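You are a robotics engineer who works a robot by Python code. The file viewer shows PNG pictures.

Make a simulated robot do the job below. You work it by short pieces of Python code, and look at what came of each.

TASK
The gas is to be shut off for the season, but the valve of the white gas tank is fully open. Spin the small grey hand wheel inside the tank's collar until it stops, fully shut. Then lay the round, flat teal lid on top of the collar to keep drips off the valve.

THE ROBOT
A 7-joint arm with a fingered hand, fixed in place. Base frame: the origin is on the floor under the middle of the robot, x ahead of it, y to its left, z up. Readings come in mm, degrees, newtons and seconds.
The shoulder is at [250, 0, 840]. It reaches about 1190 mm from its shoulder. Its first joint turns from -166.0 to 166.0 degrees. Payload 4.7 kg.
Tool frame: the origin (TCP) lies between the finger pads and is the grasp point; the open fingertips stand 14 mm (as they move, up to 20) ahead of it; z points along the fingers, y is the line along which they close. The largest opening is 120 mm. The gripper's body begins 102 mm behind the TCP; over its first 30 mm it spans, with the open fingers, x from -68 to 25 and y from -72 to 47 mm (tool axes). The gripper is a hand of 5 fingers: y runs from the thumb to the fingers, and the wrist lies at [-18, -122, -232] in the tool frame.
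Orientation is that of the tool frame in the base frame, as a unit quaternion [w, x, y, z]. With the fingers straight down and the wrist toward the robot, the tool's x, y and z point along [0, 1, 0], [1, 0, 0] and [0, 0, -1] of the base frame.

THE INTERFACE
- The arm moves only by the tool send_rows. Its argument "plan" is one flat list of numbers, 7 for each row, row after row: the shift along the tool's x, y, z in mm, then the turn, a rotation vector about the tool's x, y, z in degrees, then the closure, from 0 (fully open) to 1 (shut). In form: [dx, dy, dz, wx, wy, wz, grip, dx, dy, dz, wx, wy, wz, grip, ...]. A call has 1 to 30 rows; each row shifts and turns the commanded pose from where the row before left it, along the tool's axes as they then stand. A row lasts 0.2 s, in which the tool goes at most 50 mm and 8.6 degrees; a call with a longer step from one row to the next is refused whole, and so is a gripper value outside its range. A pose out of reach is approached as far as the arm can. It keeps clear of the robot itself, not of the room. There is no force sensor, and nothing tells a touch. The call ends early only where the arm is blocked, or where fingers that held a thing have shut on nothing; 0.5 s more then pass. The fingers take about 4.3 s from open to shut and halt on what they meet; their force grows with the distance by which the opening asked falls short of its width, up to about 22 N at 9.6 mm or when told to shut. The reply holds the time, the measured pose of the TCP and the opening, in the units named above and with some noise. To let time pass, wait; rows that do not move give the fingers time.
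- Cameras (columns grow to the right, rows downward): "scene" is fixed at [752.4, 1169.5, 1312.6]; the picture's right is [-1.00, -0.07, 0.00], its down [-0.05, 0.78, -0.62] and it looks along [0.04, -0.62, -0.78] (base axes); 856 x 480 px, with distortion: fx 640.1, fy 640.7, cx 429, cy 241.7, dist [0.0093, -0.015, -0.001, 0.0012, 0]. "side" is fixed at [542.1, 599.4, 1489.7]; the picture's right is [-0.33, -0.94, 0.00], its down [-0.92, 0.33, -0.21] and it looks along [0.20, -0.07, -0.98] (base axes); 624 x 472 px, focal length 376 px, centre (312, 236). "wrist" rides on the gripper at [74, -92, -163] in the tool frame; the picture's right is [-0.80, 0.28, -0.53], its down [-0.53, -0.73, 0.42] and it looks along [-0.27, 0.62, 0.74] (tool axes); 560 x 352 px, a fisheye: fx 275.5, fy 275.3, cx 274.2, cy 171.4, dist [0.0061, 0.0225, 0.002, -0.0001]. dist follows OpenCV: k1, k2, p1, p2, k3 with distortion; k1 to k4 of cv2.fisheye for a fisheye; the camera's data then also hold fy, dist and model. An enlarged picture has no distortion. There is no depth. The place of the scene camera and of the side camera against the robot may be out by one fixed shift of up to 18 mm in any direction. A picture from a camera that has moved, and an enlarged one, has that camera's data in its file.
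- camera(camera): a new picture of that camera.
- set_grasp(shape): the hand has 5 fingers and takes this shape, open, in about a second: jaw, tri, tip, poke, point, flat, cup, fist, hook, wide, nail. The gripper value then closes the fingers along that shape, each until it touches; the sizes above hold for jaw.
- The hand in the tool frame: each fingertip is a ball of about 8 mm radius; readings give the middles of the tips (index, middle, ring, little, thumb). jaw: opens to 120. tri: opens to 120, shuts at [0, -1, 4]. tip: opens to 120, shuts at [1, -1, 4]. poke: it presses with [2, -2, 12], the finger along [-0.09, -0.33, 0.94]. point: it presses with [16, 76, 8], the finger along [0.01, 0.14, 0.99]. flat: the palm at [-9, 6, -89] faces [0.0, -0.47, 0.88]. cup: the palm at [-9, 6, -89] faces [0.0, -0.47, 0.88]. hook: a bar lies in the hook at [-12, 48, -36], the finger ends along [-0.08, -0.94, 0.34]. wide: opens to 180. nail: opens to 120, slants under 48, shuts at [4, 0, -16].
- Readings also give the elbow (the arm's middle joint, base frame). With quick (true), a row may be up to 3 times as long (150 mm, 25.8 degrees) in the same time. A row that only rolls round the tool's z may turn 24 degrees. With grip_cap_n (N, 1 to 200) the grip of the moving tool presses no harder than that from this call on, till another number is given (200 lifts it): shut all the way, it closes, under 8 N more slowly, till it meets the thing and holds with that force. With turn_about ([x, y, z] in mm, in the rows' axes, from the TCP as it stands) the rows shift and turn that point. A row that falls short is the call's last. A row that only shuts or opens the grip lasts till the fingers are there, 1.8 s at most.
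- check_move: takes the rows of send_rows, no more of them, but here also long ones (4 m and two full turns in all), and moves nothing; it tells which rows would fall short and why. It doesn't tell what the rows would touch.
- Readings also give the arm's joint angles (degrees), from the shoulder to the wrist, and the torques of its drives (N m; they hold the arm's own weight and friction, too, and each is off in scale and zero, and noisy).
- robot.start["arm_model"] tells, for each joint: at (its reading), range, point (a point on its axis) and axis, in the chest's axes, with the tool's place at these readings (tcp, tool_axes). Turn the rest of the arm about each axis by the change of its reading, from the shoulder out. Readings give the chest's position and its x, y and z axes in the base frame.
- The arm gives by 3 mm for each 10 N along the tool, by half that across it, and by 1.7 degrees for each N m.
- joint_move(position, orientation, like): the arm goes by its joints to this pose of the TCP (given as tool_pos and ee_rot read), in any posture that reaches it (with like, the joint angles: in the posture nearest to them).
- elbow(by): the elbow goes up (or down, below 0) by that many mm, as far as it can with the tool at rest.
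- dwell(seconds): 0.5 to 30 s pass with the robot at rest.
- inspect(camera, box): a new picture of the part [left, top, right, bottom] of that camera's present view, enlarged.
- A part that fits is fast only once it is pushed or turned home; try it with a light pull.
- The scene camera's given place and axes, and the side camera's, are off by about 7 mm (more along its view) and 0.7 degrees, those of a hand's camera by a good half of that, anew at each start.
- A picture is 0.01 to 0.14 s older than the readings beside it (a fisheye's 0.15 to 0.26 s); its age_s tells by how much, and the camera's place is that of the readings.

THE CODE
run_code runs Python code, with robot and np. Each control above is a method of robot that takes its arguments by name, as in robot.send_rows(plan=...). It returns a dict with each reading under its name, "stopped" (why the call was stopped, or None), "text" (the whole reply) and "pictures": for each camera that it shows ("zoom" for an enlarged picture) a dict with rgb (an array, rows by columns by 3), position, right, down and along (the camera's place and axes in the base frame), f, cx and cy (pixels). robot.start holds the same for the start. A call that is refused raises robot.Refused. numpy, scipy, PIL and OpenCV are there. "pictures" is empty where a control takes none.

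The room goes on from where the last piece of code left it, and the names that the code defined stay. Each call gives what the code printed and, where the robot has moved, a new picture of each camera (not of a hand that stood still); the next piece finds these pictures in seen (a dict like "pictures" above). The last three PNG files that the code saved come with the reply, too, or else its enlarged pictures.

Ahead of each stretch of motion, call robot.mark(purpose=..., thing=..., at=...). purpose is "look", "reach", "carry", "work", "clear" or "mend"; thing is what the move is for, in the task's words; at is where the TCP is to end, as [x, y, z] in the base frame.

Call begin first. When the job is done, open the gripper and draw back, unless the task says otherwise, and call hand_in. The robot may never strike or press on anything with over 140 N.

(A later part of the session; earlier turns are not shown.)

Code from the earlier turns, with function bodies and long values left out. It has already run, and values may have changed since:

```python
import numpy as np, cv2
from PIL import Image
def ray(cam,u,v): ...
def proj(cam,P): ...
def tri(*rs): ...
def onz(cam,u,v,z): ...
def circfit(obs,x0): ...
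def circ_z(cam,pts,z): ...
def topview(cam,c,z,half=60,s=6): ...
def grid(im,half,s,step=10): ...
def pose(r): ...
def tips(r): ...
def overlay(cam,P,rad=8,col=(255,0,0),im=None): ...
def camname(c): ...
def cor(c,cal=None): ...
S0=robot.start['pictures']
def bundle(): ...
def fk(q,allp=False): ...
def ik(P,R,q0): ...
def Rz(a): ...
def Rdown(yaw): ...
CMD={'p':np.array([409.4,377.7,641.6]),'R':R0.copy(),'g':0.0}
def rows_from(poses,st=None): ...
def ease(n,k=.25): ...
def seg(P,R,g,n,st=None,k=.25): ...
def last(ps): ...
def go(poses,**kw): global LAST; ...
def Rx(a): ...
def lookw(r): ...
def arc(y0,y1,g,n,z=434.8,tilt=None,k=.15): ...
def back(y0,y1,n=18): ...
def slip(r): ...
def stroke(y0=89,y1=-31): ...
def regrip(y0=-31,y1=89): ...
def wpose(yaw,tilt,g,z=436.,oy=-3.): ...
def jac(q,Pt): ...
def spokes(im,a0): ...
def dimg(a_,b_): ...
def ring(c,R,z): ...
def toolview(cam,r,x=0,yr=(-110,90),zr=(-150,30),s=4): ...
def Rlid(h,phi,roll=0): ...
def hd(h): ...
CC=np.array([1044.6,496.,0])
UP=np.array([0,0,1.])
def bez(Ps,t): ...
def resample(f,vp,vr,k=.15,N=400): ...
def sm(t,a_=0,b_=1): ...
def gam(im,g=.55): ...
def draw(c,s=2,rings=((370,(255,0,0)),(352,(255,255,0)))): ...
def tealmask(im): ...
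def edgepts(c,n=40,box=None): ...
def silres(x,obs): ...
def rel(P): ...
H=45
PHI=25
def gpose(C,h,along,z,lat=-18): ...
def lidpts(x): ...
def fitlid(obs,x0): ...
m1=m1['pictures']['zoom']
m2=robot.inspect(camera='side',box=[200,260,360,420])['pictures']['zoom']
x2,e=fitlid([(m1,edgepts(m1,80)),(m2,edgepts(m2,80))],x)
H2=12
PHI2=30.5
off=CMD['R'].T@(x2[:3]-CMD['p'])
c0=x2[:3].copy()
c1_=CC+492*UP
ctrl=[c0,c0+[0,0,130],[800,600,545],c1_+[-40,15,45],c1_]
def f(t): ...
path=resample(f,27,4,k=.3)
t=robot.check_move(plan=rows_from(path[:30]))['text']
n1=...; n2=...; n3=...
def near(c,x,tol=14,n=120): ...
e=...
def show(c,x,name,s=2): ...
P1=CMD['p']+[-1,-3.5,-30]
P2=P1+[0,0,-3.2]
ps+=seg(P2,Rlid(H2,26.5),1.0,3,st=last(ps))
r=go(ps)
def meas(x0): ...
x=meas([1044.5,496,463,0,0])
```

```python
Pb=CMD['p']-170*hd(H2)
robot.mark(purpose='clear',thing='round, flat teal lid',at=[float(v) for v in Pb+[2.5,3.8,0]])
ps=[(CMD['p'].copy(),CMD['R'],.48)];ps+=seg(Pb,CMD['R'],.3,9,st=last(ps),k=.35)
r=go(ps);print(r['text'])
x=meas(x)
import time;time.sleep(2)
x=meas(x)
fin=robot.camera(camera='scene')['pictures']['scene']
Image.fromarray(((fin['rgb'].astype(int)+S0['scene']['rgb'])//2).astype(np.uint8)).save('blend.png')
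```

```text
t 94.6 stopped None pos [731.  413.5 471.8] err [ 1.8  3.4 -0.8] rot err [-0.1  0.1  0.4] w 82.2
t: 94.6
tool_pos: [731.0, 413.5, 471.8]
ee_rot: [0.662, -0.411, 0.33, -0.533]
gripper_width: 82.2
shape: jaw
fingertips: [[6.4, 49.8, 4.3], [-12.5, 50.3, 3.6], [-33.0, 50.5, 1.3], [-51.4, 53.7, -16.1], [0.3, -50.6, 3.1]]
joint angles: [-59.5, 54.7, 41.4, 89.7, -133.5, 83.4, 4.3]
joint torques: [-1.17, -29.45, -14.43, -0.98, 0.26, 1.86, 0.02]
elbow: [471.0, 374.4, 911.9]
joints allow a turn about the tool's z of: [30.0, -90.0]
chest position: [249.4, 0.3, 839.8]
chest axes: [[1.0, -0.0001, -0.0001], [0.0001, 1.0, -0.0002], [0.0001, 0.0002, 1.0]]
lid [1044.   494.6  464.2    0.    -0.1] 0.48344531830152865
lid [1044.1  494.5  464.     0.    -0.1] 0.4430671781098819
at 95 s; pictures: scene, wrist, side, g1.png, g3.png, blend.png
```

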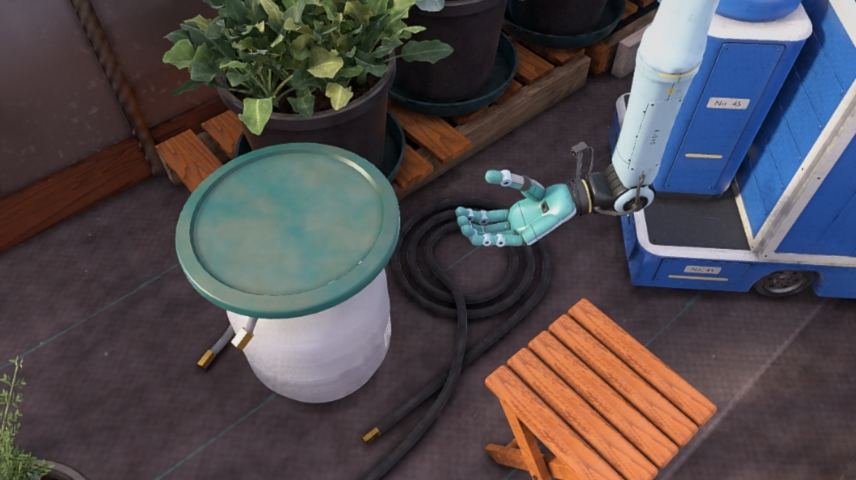

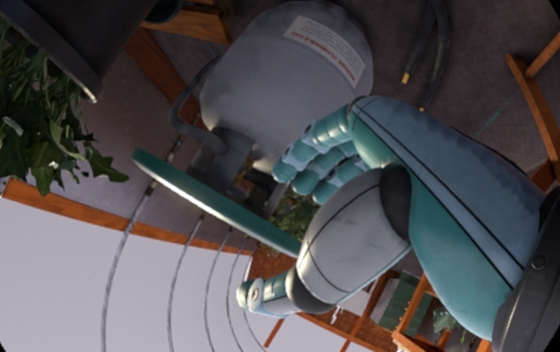

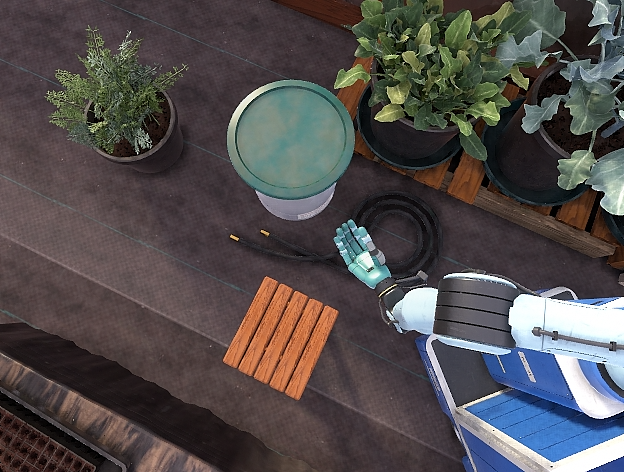

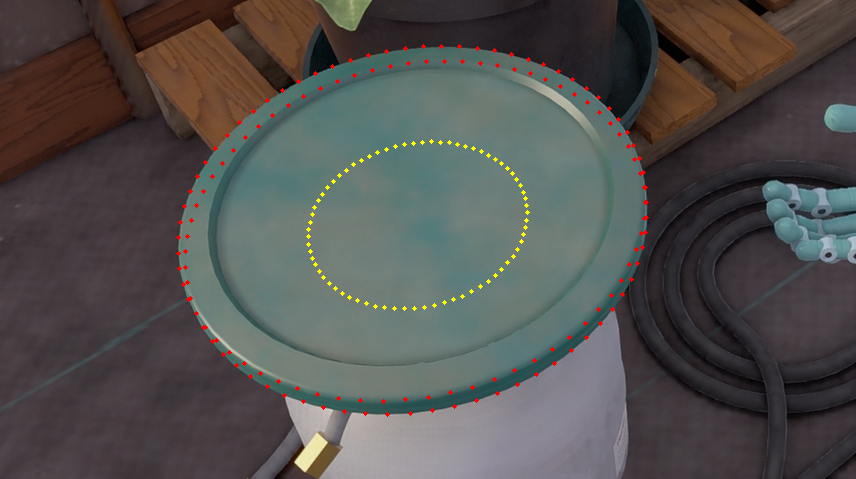

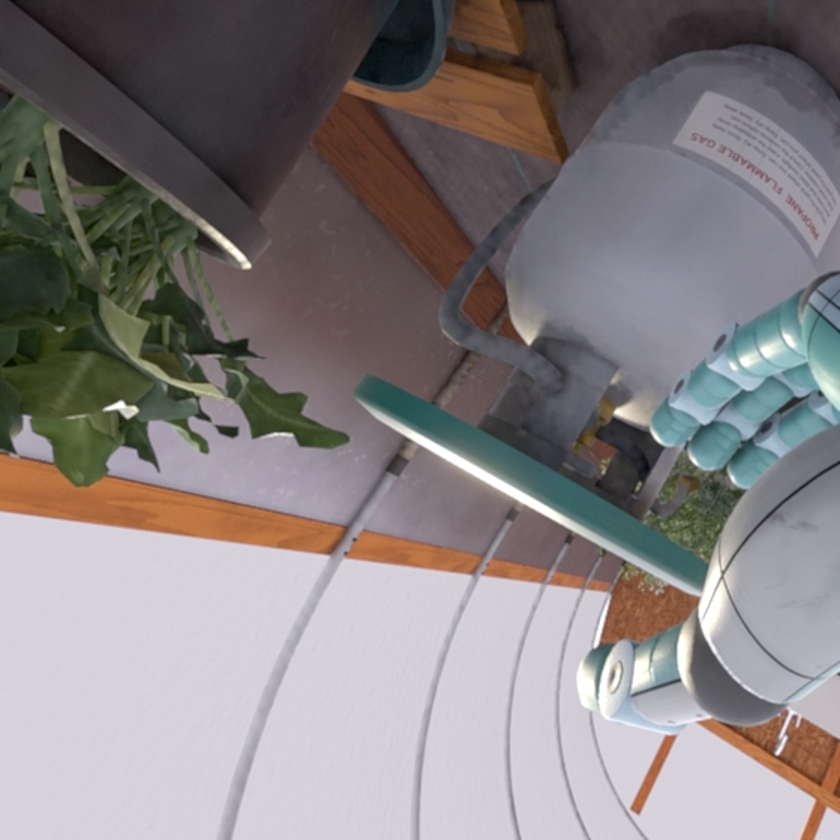

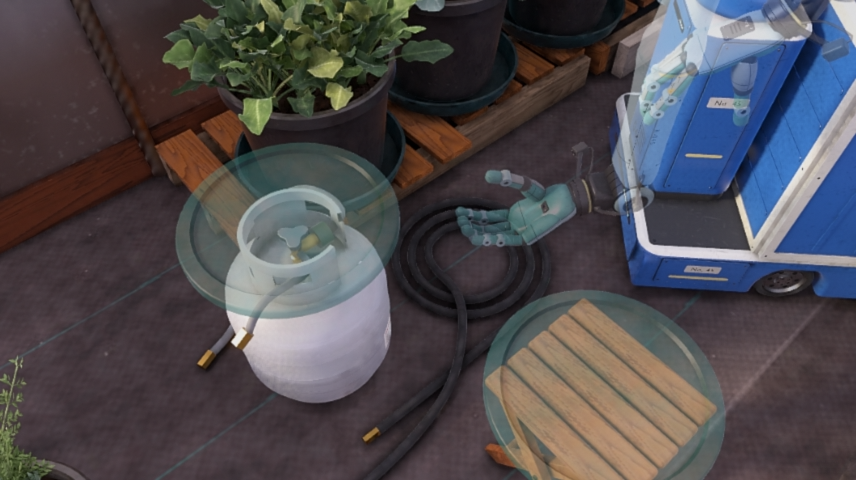

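Request:
hand_in()

```text
Handed in.
```

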